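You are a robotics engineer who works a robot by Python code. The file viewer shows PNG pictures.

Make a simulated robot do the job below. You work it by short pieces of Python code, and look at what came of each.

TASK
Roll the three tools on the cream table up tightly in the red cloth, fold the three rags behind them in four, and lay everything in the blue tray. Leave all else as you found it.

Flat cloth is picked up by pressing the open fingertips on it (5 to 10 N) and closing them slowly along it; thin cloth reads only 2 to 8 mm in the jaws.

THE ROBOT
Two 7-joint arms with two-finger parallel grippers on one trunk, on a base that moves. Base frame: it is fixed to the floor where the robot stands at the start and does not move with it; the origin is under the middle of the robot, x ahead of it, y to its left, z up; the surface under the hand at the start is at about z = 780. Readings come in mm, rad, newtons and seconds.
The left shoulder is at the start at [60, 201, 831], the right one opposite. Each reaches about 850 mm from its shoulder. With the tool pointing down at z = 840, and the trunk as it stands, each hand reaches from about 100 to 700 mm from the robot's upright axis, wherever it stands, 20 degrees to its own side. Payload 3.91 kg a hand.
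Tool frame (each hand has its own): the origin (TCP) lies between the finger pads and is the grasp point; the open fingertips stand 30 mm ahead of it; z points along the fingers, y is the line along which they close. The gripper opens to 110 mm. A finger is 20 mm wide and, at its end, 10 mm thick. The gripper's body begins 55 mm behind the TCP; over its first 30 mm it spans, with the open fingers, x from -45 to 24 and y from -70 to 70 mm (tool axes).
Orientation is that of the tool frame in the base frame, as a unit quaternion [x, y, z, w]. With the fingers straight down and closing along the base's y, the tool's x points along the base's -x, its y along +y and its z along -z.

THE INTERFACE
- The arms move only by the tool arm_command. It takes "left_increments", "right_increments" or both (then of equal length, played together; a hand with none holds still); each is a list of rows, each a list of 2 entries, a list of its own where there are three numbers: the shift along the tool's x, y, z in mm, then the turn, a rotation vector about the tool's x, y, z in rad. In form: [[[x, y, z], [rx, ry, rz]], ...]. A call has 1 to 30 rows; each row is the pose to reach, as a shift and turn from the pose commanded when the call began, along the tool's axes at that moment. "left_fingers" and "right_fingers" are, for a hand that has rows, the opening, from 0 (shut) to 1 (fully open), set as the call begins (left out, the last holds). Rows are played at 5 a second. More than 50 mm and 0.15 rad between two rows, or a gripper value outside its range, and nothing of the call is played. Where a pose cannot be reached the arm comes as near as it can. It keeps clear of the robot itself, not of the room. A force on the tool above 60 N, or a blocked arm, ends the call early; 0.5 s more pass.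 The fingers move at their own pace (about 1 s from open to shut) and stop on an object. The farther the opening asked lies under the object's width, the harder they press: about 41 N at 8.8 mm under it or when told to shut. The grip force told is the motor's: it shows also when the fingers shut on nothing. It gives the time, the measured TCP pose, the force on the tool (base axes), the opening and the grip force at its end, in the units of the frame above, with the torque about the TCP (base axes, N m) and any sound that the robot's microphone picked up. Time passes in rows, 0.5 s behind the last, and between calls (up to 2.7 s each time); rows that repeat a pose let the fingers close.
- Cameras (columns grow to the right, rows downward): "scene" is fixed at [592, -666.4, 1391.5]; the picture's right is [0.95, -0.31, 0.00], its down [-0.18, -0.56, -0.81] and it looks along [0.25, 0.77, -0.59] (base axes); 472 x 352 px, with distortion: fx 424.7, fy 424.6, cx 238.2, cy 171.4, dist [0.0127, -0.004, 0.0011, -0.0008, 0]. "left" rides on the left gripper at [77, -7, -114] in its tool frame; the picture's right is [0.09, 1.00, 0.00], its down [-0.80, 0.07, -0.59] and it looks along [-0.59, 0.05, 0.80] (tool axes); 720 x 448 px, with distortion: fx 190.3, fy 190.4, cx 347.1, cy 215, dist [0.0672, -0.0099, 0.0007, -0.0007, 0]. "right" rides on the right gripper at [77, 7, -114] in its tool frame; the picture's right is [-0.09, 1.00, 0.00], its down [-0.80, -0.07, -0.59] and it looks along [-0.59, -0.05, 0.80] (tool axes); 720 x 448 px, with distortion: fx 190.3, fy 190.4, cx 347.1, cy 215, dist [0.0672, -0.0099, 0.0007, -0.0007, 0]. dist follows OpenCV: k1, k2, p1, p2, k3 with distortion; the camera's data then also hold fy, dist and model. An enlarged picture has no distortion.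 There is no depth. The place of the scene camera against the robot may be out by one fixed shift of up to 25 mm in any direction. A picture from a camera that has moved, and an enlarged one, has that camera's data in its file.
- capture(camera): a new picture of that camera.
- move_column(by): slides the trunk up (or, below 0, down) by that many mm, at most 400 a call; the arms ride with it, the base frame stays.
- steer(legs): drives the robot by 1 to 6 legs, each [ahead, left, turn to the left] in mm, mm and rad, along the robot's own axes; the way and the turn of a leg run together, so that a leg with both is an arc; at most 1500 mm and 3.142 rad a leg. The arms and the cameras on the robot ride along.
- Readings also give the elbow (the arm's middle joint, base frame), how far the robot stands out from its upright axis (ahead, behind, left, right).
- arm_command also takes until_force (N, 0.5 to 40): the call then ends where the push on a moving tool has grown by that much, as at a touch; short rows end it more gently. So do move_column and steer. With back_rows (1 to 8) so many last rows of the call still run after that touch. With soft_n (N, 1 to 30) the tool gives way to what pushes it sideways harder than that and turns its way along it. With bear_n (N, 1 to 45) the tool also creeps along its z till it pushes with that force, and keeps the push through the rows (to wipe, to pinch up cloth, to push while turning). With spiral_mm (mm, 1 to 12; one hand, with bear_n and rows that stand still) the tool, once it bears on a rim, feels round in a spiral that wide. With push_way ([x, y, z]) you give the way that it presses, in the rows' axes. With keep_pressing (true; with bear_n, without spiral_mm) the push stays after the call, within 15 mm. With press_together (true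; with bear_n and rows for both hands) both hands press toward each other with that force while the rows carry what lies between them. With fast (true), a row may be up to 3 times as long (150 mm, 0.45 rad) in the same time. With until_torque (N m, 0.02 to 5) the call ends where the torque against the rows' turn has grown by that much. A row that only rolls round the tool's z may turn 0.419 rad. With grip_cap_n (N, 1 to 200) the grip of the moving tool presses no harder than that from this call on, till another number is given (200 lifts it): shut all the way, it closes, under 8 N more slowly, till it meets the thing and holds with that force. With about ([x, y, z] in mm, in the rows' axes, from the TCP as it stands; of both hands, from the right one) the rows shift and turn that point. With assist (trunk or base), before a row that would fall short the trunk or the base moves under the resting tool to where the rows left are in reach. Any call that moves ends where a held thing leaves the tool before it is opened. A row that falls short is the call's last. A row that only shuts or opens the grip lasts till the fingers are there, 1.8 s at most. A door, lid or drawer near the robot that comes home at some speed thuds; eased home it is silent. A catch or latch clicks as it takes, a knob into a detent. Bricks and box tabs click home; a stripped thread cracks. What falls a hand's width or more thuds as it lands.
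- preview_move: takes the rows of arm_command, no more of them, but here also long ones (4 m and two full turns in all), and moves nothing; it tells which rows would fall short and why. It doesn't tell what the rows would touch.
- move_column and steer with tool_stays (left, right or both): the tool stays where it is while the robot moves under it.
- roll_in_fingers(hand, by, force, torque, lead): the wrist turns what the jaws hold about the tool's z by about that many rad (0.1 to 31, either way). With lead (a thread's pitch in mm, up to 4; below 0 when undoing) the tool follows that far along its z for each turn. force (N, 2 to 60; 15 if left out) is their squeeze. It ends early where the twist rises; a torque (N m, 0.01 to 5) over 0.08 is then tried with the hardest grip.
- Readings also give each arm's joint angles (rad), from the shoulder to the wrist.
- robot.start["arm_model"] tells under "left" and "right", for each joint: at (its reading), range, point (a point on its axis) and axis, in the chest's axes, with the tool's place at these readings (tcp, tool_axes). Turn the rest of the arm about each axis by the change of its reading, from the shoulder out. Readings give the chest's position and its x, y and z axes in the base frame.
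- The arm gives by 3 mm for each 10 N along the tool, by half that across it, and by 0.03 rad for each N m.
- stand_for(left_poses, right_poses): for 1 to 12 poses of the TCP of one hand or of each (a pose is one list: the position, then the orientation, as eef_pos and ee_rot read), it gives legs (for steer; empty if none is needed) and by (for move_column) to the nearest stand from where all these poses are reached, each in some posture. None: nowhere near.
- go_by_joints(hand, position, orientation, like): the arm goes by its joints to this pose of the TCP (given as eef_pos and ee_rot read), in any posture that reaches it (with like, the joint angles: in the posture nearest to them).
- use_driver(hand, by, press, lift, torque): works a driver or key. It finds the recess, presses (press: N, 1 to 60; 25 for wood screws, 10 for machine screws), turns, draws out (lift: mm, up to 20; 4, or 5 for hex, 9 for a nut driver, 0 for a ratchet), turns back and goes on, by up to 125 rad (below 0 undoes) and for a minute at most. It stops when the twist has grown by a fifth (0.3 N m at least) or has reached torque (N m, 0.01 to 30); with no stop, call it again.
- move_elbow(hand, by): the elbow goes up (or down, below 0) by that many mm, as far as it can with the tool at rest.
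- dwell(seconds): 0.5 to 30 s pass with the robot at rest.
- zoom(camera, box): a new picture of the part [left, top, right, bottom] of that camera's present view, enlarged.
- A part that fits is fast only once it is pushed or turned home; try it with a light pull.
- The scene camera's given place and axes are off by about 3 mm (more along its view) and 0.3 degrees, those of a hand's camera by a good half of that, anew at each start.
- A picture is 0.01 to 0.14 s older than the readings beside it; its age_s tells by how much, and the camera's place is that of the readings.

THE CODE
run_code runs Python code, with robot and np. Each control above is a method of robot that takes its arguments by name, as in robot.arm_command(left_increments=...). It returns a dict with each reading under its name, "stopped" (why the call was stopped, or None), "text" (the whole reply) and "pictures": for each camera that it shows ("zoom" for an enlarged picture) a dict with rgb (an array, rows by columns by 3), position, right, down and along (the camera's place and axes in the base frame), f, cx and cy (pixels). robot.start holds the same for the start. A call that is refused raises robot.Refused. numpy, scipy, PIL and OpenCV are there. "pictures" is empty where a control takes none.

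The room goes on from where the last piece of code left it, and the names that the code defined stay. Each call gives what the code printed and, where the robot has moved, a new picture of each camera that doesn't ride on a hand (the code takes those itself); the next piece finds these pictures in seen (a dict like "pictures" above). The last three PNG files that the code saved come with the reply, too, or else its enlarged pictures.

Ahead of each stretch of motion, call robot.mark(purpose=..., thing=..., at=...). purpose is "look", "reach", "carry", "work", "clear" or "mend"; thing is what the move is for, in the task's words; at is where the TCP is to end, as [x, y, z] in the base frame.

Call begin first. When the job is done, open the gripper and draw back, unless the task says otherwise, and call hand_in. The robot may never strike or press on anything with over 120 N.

Request:
begin()

```text
The code runs in /workdir/runs/start0.
t: 0.0
left_eef_pos: [500.2, 392.6, 960.1]
left_ee_rot: [0.0, 1.0, 0.0, 0.0]
left_wrist_force: [0.0, 0.0, 0.0]
left_torque: [0.0, 0.0, 0.0]
left_grip_width: 110.0
left_grasp_force: 0.0
left_joint angles: [0.087, 0.424, -0.103, 0.913, -0.305, 1.731, -0.241]
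left_elbow: [199.0, 318.0, 1116.0]
right_eef_pos: [507.3, -81.9, 1010.8]
right_ee_rot: [0.0, 1.0, 0.0, 0.0]
right_wrist_force: [0.0, 0.0, 0.0]
right_torque: [0.0, 0.0, 0.0]
right_grip_width: 110.0
right_grasp_force: 0.0
right_joint angles: [-0.564, 0.634, -0.145, 0.784, -0.243, 1.873, 0.386]
right_elbow: [229.0, -194.0, 1124.0]
trunk travel left (down, up): [-275.0, 315.0]
robot x, y, heading: [0.8, 0.1, 0.001]
stands out: [560.0, 290.0, 460.0, 300.0]
chest position: [1.7, 0.6, 830.8]
chest axes: [[1.0, 0.0, -0.0021], [0.0, 1.0, -0.0007], [0.0021, 0.0007, 1.0]]
at 0 s; pictures: scene
```

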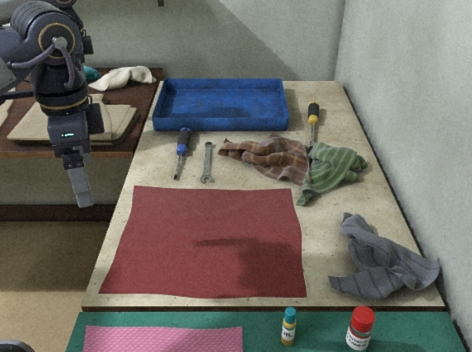

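```python
import json
from PIL import Image
print(robot.start.keys())
for k,v in robot.start.items():
    if k not in('pictures','text'): print(k, v)
def save(p,name):
    Image.fromarray(p['rgb']).save(name)
P={}
for c in ['scene','left','right']:
    r=robot.capture(camera=c)
    p=r['pictures'][c]; P[c]=p
    print(c,{k:v for k,v in p.items() if k!='rgb'})
    im=Image.fromarray(p['rgb']); im=im.resize((im.width*2,im.height*2),Image.LANCZOS); im.save(f'{c}0.png')
```

```text
dict_keys(['stopped', 'text', 't', 'left_eef_pos', 'left_ee_rot', 'left_wrist_force', 'left_torque', 'left_grip_width', 'left_grasp_force', 'left_joint angles', 'left_elbow', 'right_eef_pos', 'right_ee_rot', 'right_wrist_force', 'right_torque', 'right_grip_width', 'right_grasp_force', 'right_joint angles', 'right_elbow', 'trunk travel left (down, up)', 'robot x, y, heading', 'stands out', 'chest position', 'chest axes', 'pictures', 'arm_model'])
stopped None
t 0.0
left_eef_pos [500.2, 392.6, 960.1]
left_ee_rot [0.0, 1.0, 0.0, 0.0]
left_wrist_force [0.0, 0.0, 0.0]
left_torque [0.0, 0.0, 0.0]
left_grip_width 110.0
left_grasp_force 0.0
left_joint angles [0.087, 0.424, -0.103, 0.913, -0.305, 1.731, -0.241]
left_elbow [199.0, 318.0, 1116.0]
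right_eef_pos [507.3, -81.9, 1010.8]
right_ee_rot [0.0, 1.0, 0.0, 0.0]
right_wrist_force [0.0, 0.0, 0.0]
right_torque [0.0, 0.0, 0.0]
right_grip_width 110.0
right_grasp_force 0.0
right_joint angles [-0.564, 0.634, -0.145, 0.784, -0.243, 1.873, 0.386]
right_elbow [229.0, -194.0, 1124.0]
trunk travel left (down, up) [-275.0, 315.0]
robot x, y, heading [0.8, 0.1, 0.001]
stands out [560.0, 290.0, 460.0, 300.0]
chest position [1.7, 0.6, 830.8]
chest axes [[1.0, 0.0, -0.0021], [0.0, 1.0, -0.0007], [0.0021, 0.0007, 1.0]]
arm_model {'left': {'at': [0.08744, 0.42481, -0.1028, 0.91281, -0.30578, 1.73154, -0.24016], 'range': [[-2.25147, 2.25147], [-1.46608, 2.05949], [-2.56563, 2.56563], [0.03491, 2.6529], [-2.86234, 2.86234], [-2.00713, 2.00713], [-3.00197, 3.00197]], 'point': [[58.6, 145.7, -150.7], [58.3, 200.8, 0.5], [99.7, 235.9, 86.1], [196.4, 317.6, 286.0], [292.1, 341.1, 302.4], [495.3, 391.0, 337.2], [495.6, 391.1, 267.2]], 'axis': [[-0.002, 0.3422, 0.9396], [-0.0866, 0.936, -0.3411], [-0.4088, -0.3456, -0.8447], [-0.1794, 0.9379, -0.2969], [-0.958, -0.2352, -0.1642], [-0.2384, 0.9712, 0.0001], [-0.004, -0.001, 1.0]], 'slides': [False, False, False, False, False, False, False], 'tcp': [496.1, 391.2, 132.2], 'tool_axes': [[-1.0, -0.0006, -0.004], [-0.0006, 1.0, 0.0011], [0.004, 0.001, -1.0]]}, 'right': {'at': [-0.56426, 0.63303, -0.14469, 0.7833, -0.24173, 1.87344, 0.38554], 'range': [[-2.25147, 2.25147], [-1.46608, 2.05949], [-2.56563, 2.56563], [0.03491, 2.6529], [-2.86234, 2.86234], [-2.00713, 2.00713], [-3.00197, 3.00197]], 'point': [[58.6, -146.7, -150.9], [58.3, -202.0, 0.2], [108.8, -200.0, 88.1], [226.6, -195.2, 293.2], [314.9, -159.5, 323.3], [502.4, -83.5, 387.2], [502.6, -83.4, 317.2]], 'axis': [[0.002, 0.3436, -0.9391], [-0.5354, 0.7936, 0.2892], [0.4981, 0.0201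, 0.8669], [-0.4314, 0.873, 0.2276], [0.8837, 0.3581, 0.3013], [-0.3754, 0.9269, -0.0007], [0.0035, 0.0007, -1.0]], 'slides': [False, False, False, False, False, False, False], 'tcp': [503.1, -83.3, 182.2], 'tool_axes': [[-1.0, 0.0007, -0.0035], [0.0007, 1.0, 0.0007], [0.0035, 0.0007, -1.0]]}}
scene {'position': array([ 592. , -666.4, 1391.5]), 'right': array([ 0.9519, -0.3063,  0.    ]), 'down': array([-0.1802, -0.5601, -0.8086]), 'along': array([ 0.2477,  0.7697, -0.5884]), 'f': 424.7, 'cx': 238.2, 'cy': 171.4, 'fy': 424.6, 'dist': array([ 0.0127, -0.004 ,  0.0011, -0.0008,  0.    ]), 'model': 'radial', 'age_s': 0.018}
left {'position': array([ 422.8,  385.6, 1075.3]), 'right': array([-0.0896,  0.996 , -0.0012]), 'down': array([0.8007, 0.0727, 0.5947]), 'along': array([ 0.5924,  0.0522, -0.804 ]), 'f': 190.3, 'cx': 347.1, 'cy': 215.0, 'fy': 190.4, 'dist': array([ 0.0672, -0.0099,  0.0007, -0.0007,  0.    ]), 'model': 'radial', 'age_s': 0.035}
right {'position': array([ 431.2,  -75.3, 1125.8]), 'right': array([ 0.0878,  0.9962, -0.0015]), 'down': array([ 0.8013, -0.0696,  0.5942]), 'along': array([ 0.5918, -0.0534, -0.8043]), 'f': 190.3, 'cx': 347.1, 'cy': 215.0, 'fy': 190.4, 'dist': array([ 0.0672, -0.0099,  0.0007, -0.0007,  0.    ]), 'model': 'radial', 'age_s': 0.038}
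at 0 s; pictures: scene0.png, left0.png, right0.png
```

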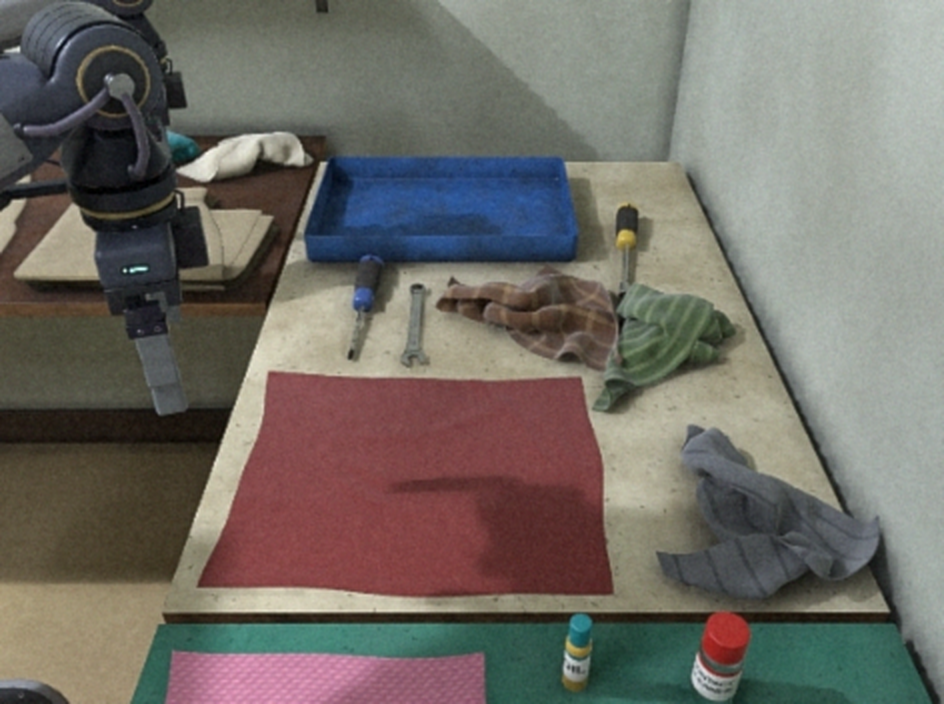

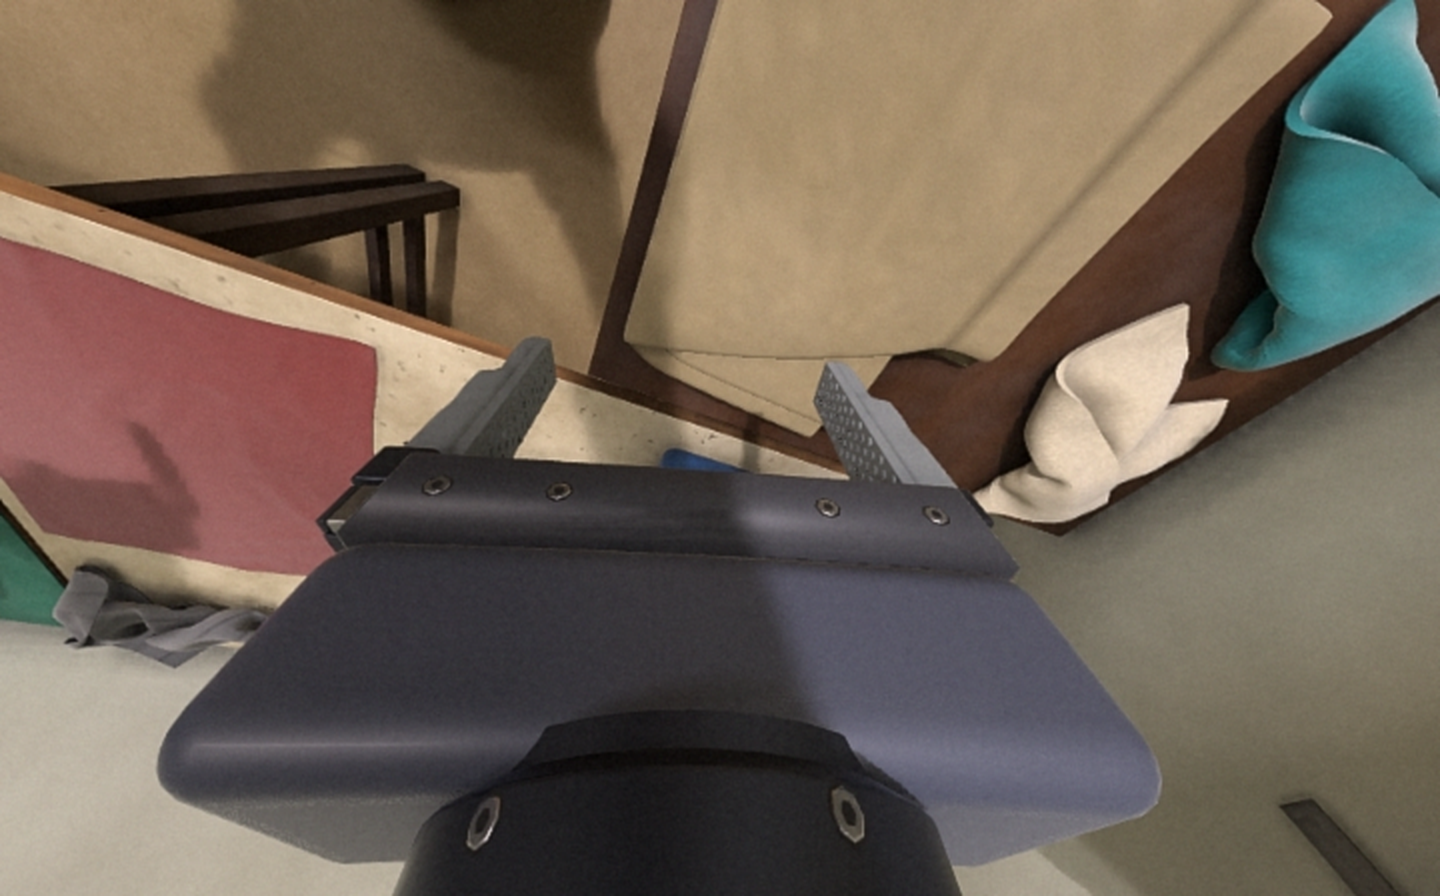

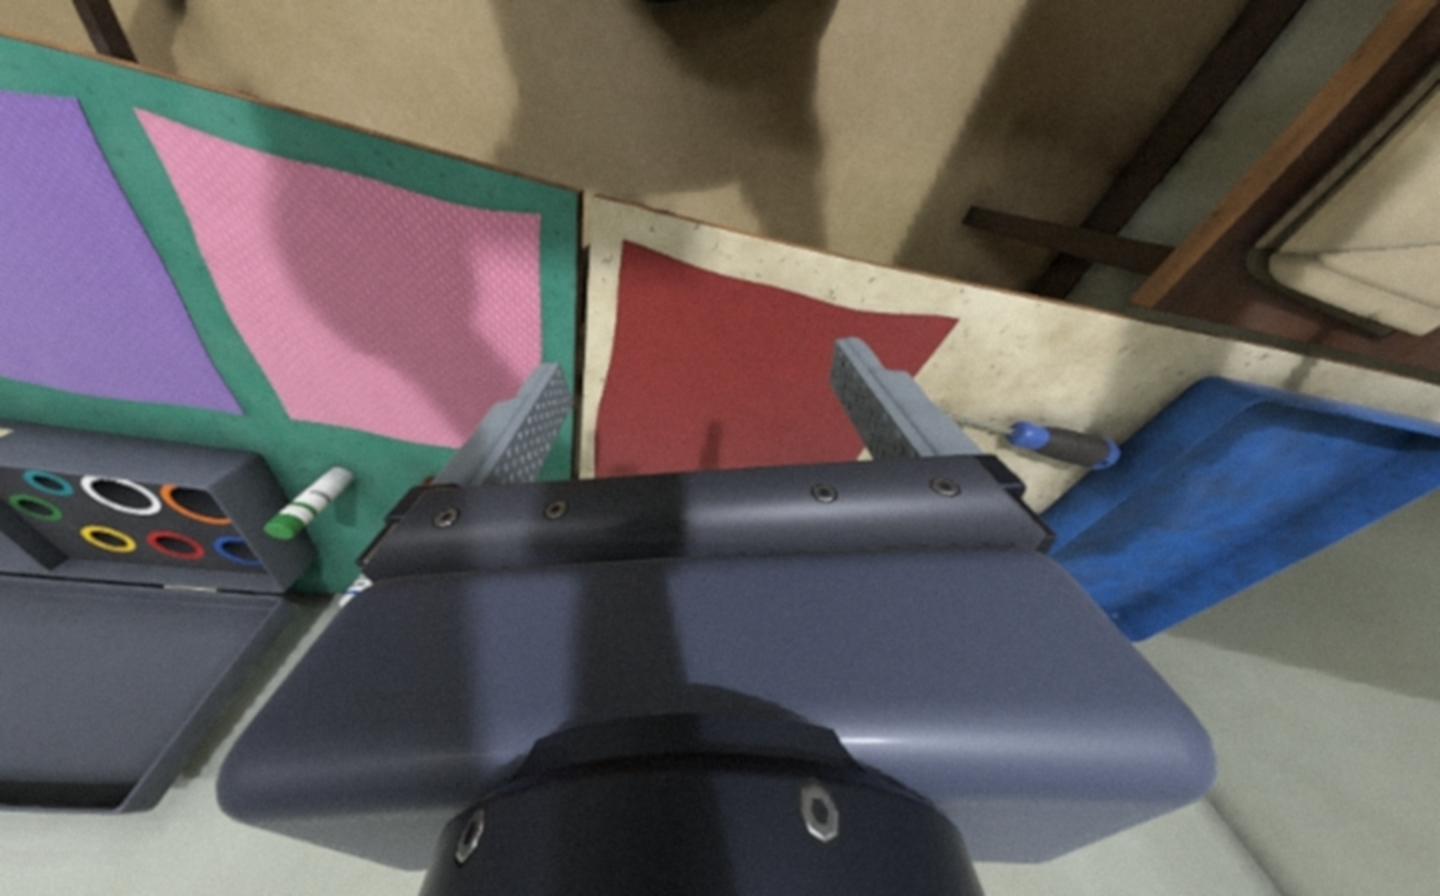

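```python
import cv2
def ray(p,u,v):
    u=np.atleast_1d(np.asarray(u,float)); v=np.atleast_1d(np.asarray(v,float))
    fy=p.get('fy',p['f'])
    K=np.array([[p['f'],0,p['cx']],[0,fy,p['cy']],[0,0,1.]])
    d=p.get('dist',None)
    if d is None: d=np.zeros(5)
    n=cv2.undistortPointsIter(np.stack([u,v],1).reshape(-1,1,2),K,np.array(d,float),None,None,(3,50,1e-9)).reshape(-1,2)
    return n[:,:1]*p['right']+n[:,1:]*p['down']+p['along']
def hit(p,u,v,z=780):
    r=ray(p,u,v); t=(z-p['position'][2])/r[:,2]
    o=p['position']+t[:,None]*r
    return o[0] if len(o)==1 else o
def proj(p,X):
    X=np.asarray(X,float); d=X-p['position']
    zc=d@p['along']; x=d@p['right']/zc; y=d@p['down']/zc
    k=p.get('dist',None)
    if k is not None:
        r2=x*x+y*y; rad=1+k[0]*r2+k[1]*r2**2+k[4]*r2**3
        x,y=x*rad+2*k[2]*x*y+k[3]*(r2+2*x*x), y*rad+k[2]*(r2+2*y*y)+2*k[3]*x*y
        bad=(r2>5.5)|(zc<=0)
    else: bad=zc<=0
    u=p['f']*x+p['cx']; v=p.get('fy',p['f'])*y+p['cy']
    u=np.where(bad,-1e4,u); v=np.where(bad,-1e4,v)
    return np.stack([u,v],-1)
for i,b in enumerate([[130,70,300,200],[250,85,420,215],[290,190,460,320]]):
    r=robot.zoom(camera='scene',box=b); p=r['pictures']['zoom']; print(p['rgb'].shape,{k:v for k,v in p.items() if k!='rgb'})
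    save(p,f'z{i}.png')
S=P['scene']
for n,(u,v) in dict(tFL=(160,81),tFR=(341,81),tNL=(82,306),tNR=(444,307),rFL=(134,186),rFR=(291,189),rNL=(99,293),rNR=(306,297)).items():
    print(n,hit(S,u,v).round())
```

```text
(351, 472, 3) {'position': array([ 592. , -666.4, 1391.5]), 'right': array([ 0.9519, -0.3063,  0.    ]), 'down': array([-0.1802, -0.5601, -0.8086]), 'along': array([ 0.2477,  0.7697, -0.5884]), 'f': 1145.5, 'cx': 298.2, 'cy': 273.5, 'age_s': 0.018}
(351, 472, 3) {'position': array([ 592. , -666.4, 1391.5]), 'right': array([ 0.9519, -0.3063,  0.    ]), 'down': array([-0.1802, -0.5601, -0.8086]), 'along': array([ 0.2477,  0.7697, -0.5884]), 'f': 1145.5, 'cx': -24.8, 'cy': 233.1, 'age_s': 0.018}
(351, 472, 3) {'position': array([ 592. , -666.4, 1391.5]), 'right': array([ 0.9519, -0.3063,  0.    ]), 'down': array([-0.1802, -0.5601, -0.8086]), 'along': array([ 0.2477,  0.7697, -0.5884]), 'f': 1147.6, 'cx': -133.0, 'cy': -49.9, 'age_s': 0.018}
tFL [755. 722. 780.]
tFR [1351.  531.  780.]
tNL [ 478. -155.  780.]
tNR [1062. -345.  780.]
rFL [600. 153. 780.]
rFR [945.  30. 780.]
rNL [ 507. -136.  780.]
rNR [ 848. -256.  780.]
at 0 s; pictures: z0.png, z1.png, z2.png
```

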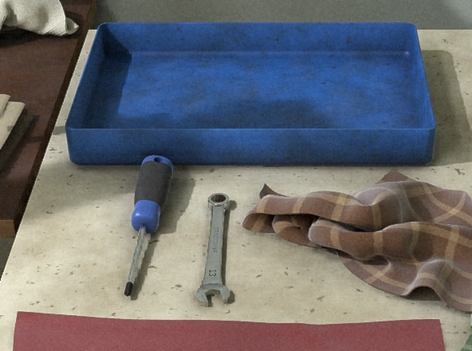

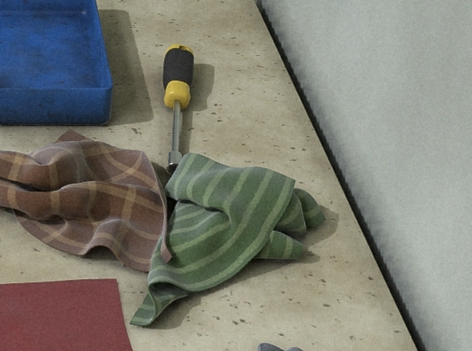

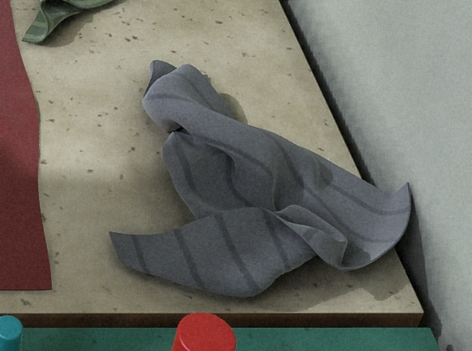

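```python
TH=np.arctan2(-0.3063,0.9519)
A=np.array([np.cos(TH),np.sin(TH),0]); B=np.array([-np.sin(TH),np.cos(TH),0]); Z=np.array([0,0,1.])
def W(a,b,z=780): return a*A+b*B+z*Z
def T(X): X=np.asarray(X,float); return np.stack([X@A,X@B,X[...,2]],-1)
SH=np.zeros(3)
def fixs(p):
    p=dict(p); p['position']=np.array(p['position'])+SH; return p
def top(ps,a0=470,a1=1150,b0=-40,b1=960,s=1.0,z=780,grid=True):
    # picture: right = +a, up = +b
    aa,bb=np.meshgrid(np.arange(a0,a1,1/s),np.arange(b1,b0,-1/s))
    X=aa[...,None]*A+bb[...,None]*B+z*Z
    out=np.zeros(aa.shape+(3,),np.float32); wt=np.zeros(aa.shape,np.float32)
    for p in ps:
        uv=proj(p,X).astype(np.float32); h,w=p['rgb'].shape[:2]
        m=np.clip(np.minimum(np.minimum(uv[...,0],w-1-uv[...,0]),np.minimum(uv[...,1],h-1-uv[...,1])),0,30).astype(np.float32)
        im=cv2.remap(p['rgb'],uv[...,0],uv[...,1],cv2.INTER_CUBIC)
        out+=im*m[...,None]; wt+=m
    out=(out/np.maximum(wt,1e-6)[...,None]).clip(0,255).astype(np.uint8)
    if grid:
        ov=out.copy()
        st=50
        for a in range(int(np.ceil(a0/st))*st,int(a1),st):
            x=int(round((a-a0)*s)); cv2.line(ov,(x,0),(x,out.shape[0]),(255,255,255),1)
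        for b in range(int(np.ceil(b0/st))*st,int(b1),st):
            y=int(round((b1-b)*s)); cv2.line(ov,(0,y),(out.shape[1],y),(255,255,255),1)
        out=cv2.addWeighted(ov,0.25,out,0.75,0)
        for a in range(int(np.ceil(a0/st))*st,int(a1),st):
            cv2.putText(out,str(a),(int((a-a0)*s)-14,12),0,0.4,(255,255,0),1,cv2.LINE_AA)
        for b in range(int(np.ceil(b0/st))*st,int(b1),st):
            cv2.putText(out,str(b),(1,int((b1-b)*s)+4),0,0.4,(255,255,0),1,cv2.LINE_AA)
    return out
def zs(box):
    return fixs(robot.zoom(camera='scene',box=[int(x) for x in box])['pictures']['zoom'])
def mosaic(a0=470,a1=1150,b0=-40,b1=960,z=780,w=150):
    c=np.array([W(a,b,z) for a in(a0,a1) for b in (b0,b1)]); uv=proj(fixs(P['scene']),c)
    l,t=np.maximum(uv.min(0)-2,0); r_,b_=np.minimum(uv.max(0)+2,[472,352]); h=w*352/472
    nx=max(1,int(np.ceil((r_-l-10)/(w-10)))); ny=max(1,int(np.ceil((b_-t-10)/(h-10))))
    ps=[]
    for x in (np.linspace(l,r_-w,nx) if nx>1 else [np.clip((l+r_-w)/2,0,472-w)]):
        for y in (np.linspace(t,b_-h,ny) if ny>1 else [np.clip((t+b_-h)/2,0,352-h)]):
            ps.append(zs([x,y,x+w,y+h]))
    return ps
M0=mosaic()
Image.fromarray(top(M0,s=1.2)).save('top.png')
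Image.fromarray(np.hstack([top([P['right']],a0=450,a1=950),top([P['left']],a0=450,a1=950)])).save('top2.png')
```

```text
at 0 s; pictures: top.png, top2.png
```

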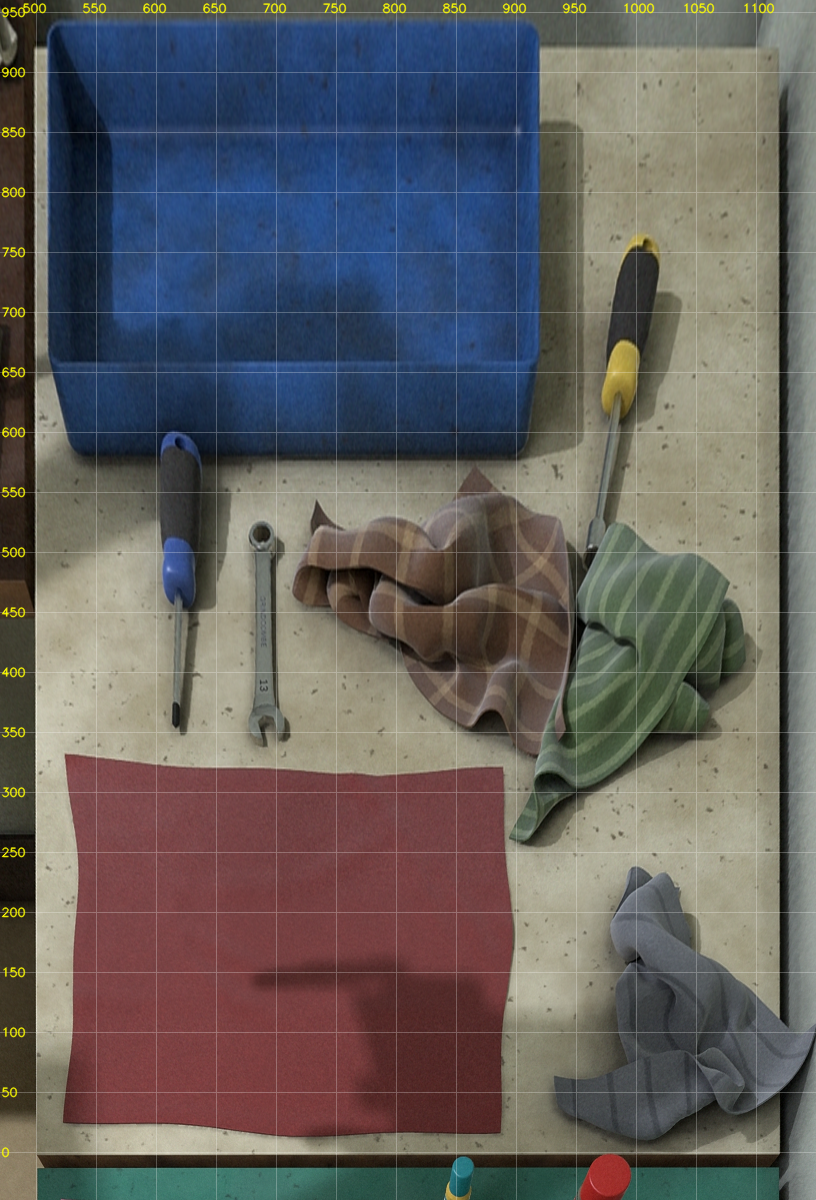

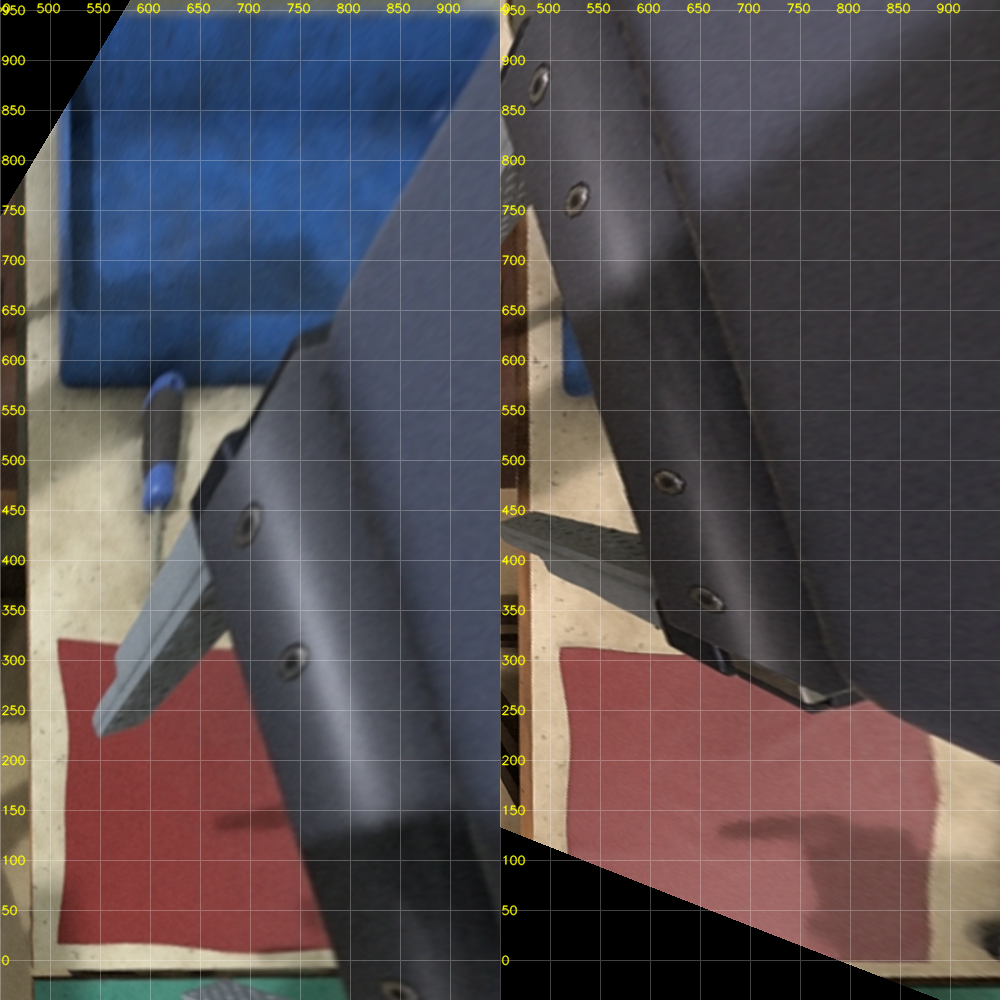

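```python
def zh(c,box): return robot.zoom(camera=c,box=[int(x) for x in box])['pictures']['zoom']
t1=top([P['right']],a0=-300,a1=1000,b0=-700,b1=1200,s=0.5,z=0)
t2=top([P['left']],a0=-300,a1=1000,b0=-700,b1=1200,s=0.5,z=0)
Image.fromarray(np.hstack([t1,t2])).save('floor.png')
t1=top([P['right']],a0=0,a1=1000,b0=-500,b1=1200,s=0.6,z=783)
t2=top([P['left']],a0=0,a1=1000,b0=-500,b1=1200,s=0.6,z=783)
Image.fromarray(np.hstack([t1,t2])).save('lev.png')
p=zs([0,230,160,352]); save(p,'z0.png')
from scipy.spatial.transform import Rotation as R
def qdown(yaw=0,tilt=0):
    return (R.from_rotvec([0,0,TH+yaw])*R.from_rotvec([0,-tilt,0])*R.from_quat([0,1,0,0]))
for a,b,t in [(700,150,0),(880,150,0),(1000,100,0),(1000,100,0.6),(980,650,0),(980,650,.6),(700,700,0)]:
    try:
        r=robot.stand_for(left_poses=[list(W(a,b,815))+list(qdown(0,t).as_quat())]); print(a,b,t,r['text'])
    except Exception as e: print(e)
```

```text
700 150 0 legs: [[225.0, -150.0, 0.0]]
by: 0.0
880 150 0 legs: [[225.0, -75.0, 0.0], [0.0, 0.0, -1.047]]
by: 0.0
1000 100 0 legs: [[375.0, -525.0, 0.0], [0.0, 0.0, -0.262]]
by: 300.0
1000 100 0.6 legs: [[225.0, -300.0, 0.0], [0.0, 0.0, -0.524]]
by: 0.0
980 650 0 legs: [[600.0, 225.0, 0.0]]
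by: 300.0
980 650 0.6 legs: [[525.0, 225.0, 0.0]]
by: 0.0
700 700 0 legs: [[375.0, 150.0, 0.0]]
by: 0.0
at 0 s; pictures: scene, floor.png, lev.png, z0.png
```

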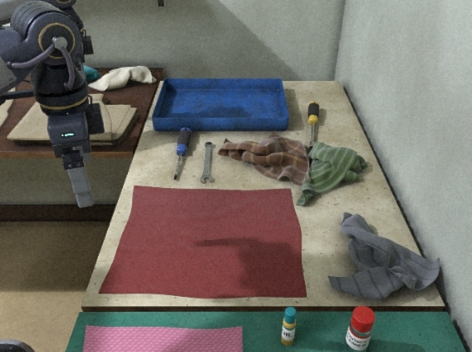

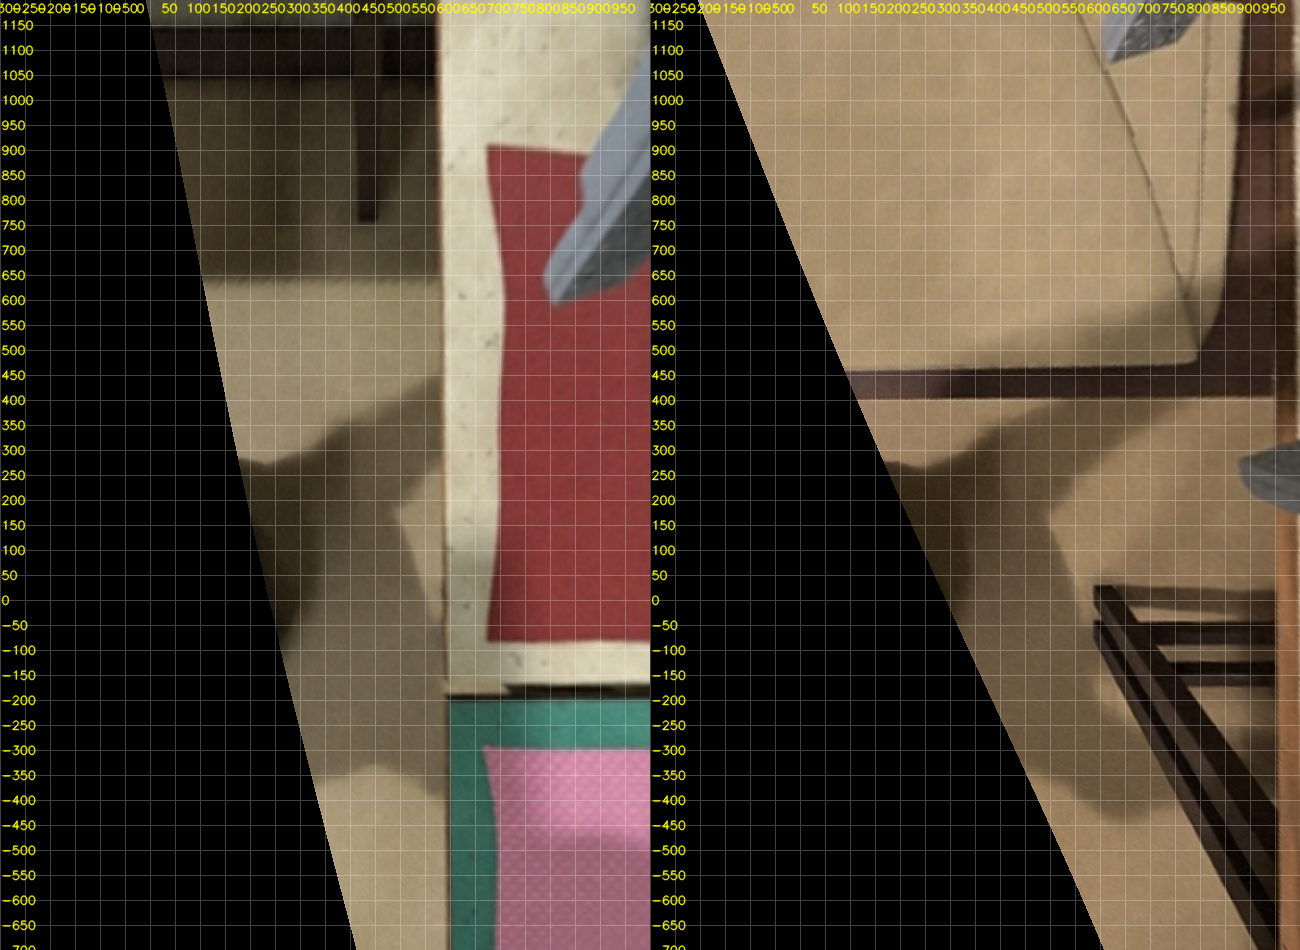

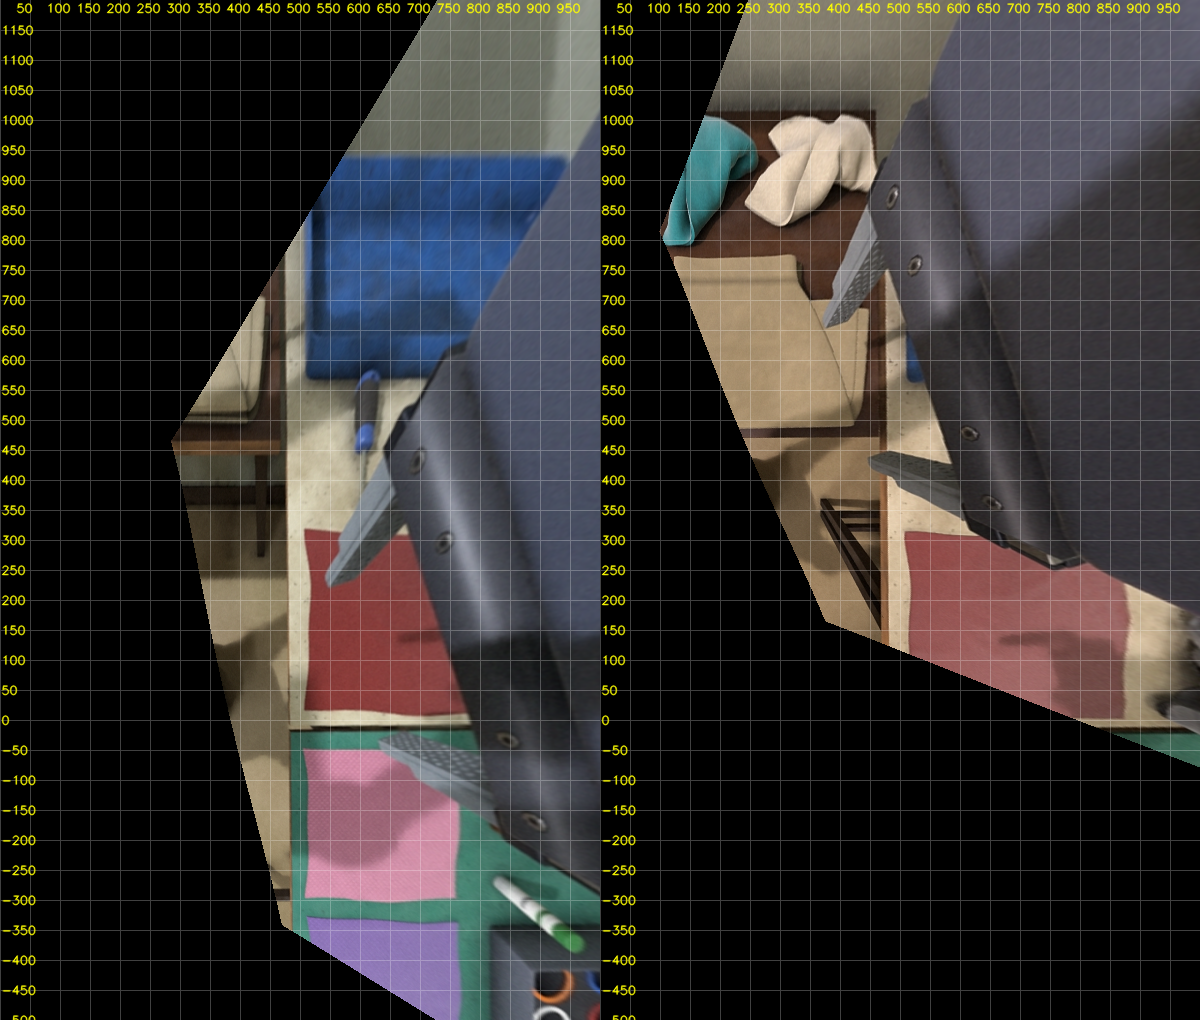

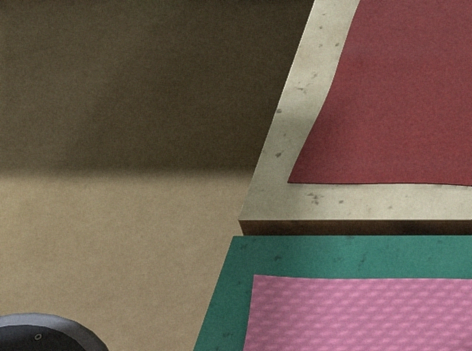

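```python
def zat(c,X,w):
    p=P[c] if c!='scene' else fixs(P[c])
    if c!='scene': p=robot.capture(camera=c)['pictures'][c]
    u,v=proj(p,X); H,Wd=p['rgb'].shape[:2]; h=w*H/Wd
    l=np.clip(u-w/2,0,Wd-w); t=np.clip(v-h/2,0,H-h)
    return zs([l,t,l+w,t+h]) if c=='scene' else zh(c,[l,t,l+w,t+h])
rows=[]
for (a,b) in [(512,320),(512,18),(880,8)]:
    row=[]
    for c in ['scene','right','left']:
        p=zat(c,W(a,b,783),100 if c=='scene' else 120)
        row.append(top([p],a-50,a+50,b-50,b+50,s=3,z=783))
    rows.append(np.hstack(row))
Image.fromarray(np.vstack(rows)).save('c.png')
p=zat('scene',np.array([507.3,-81.9,1000]),80); pf=p
im=cv2.resize(p['rgb'],None,fx=2,fy=2,interpolation=cv2.INTER_CUBIC)
for dx in(-10,10):
  for dy in(-65,-55,55,65):
    u,v=proj(p,np.array([507.3+dx,-81.9+dy,980.8])); print(dx,dy,u*2,v*2); cv2.circle(im,(int(u*2),int(v*2)),2,(255,0,0),-1)
Image.fromarray(im).save('f.png')
```

```text
-10 -65 429.461163673614 789.173739506322
-10 -55 429.7892343653309 738.8806121323809
-10 55 432.9288243503329 257.58251692262183
-10 65 433.1775314291997 219.4558048692886
10 -65 597.448743163533 756.6688286758725
10 -55 595.7241620142822 707.1674175741696
10 55 579.2030851698878 232.95568385982946
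10 65 577.8930211014426 195.35233881001523
at 0 s; pictures: c.png, f.png
```

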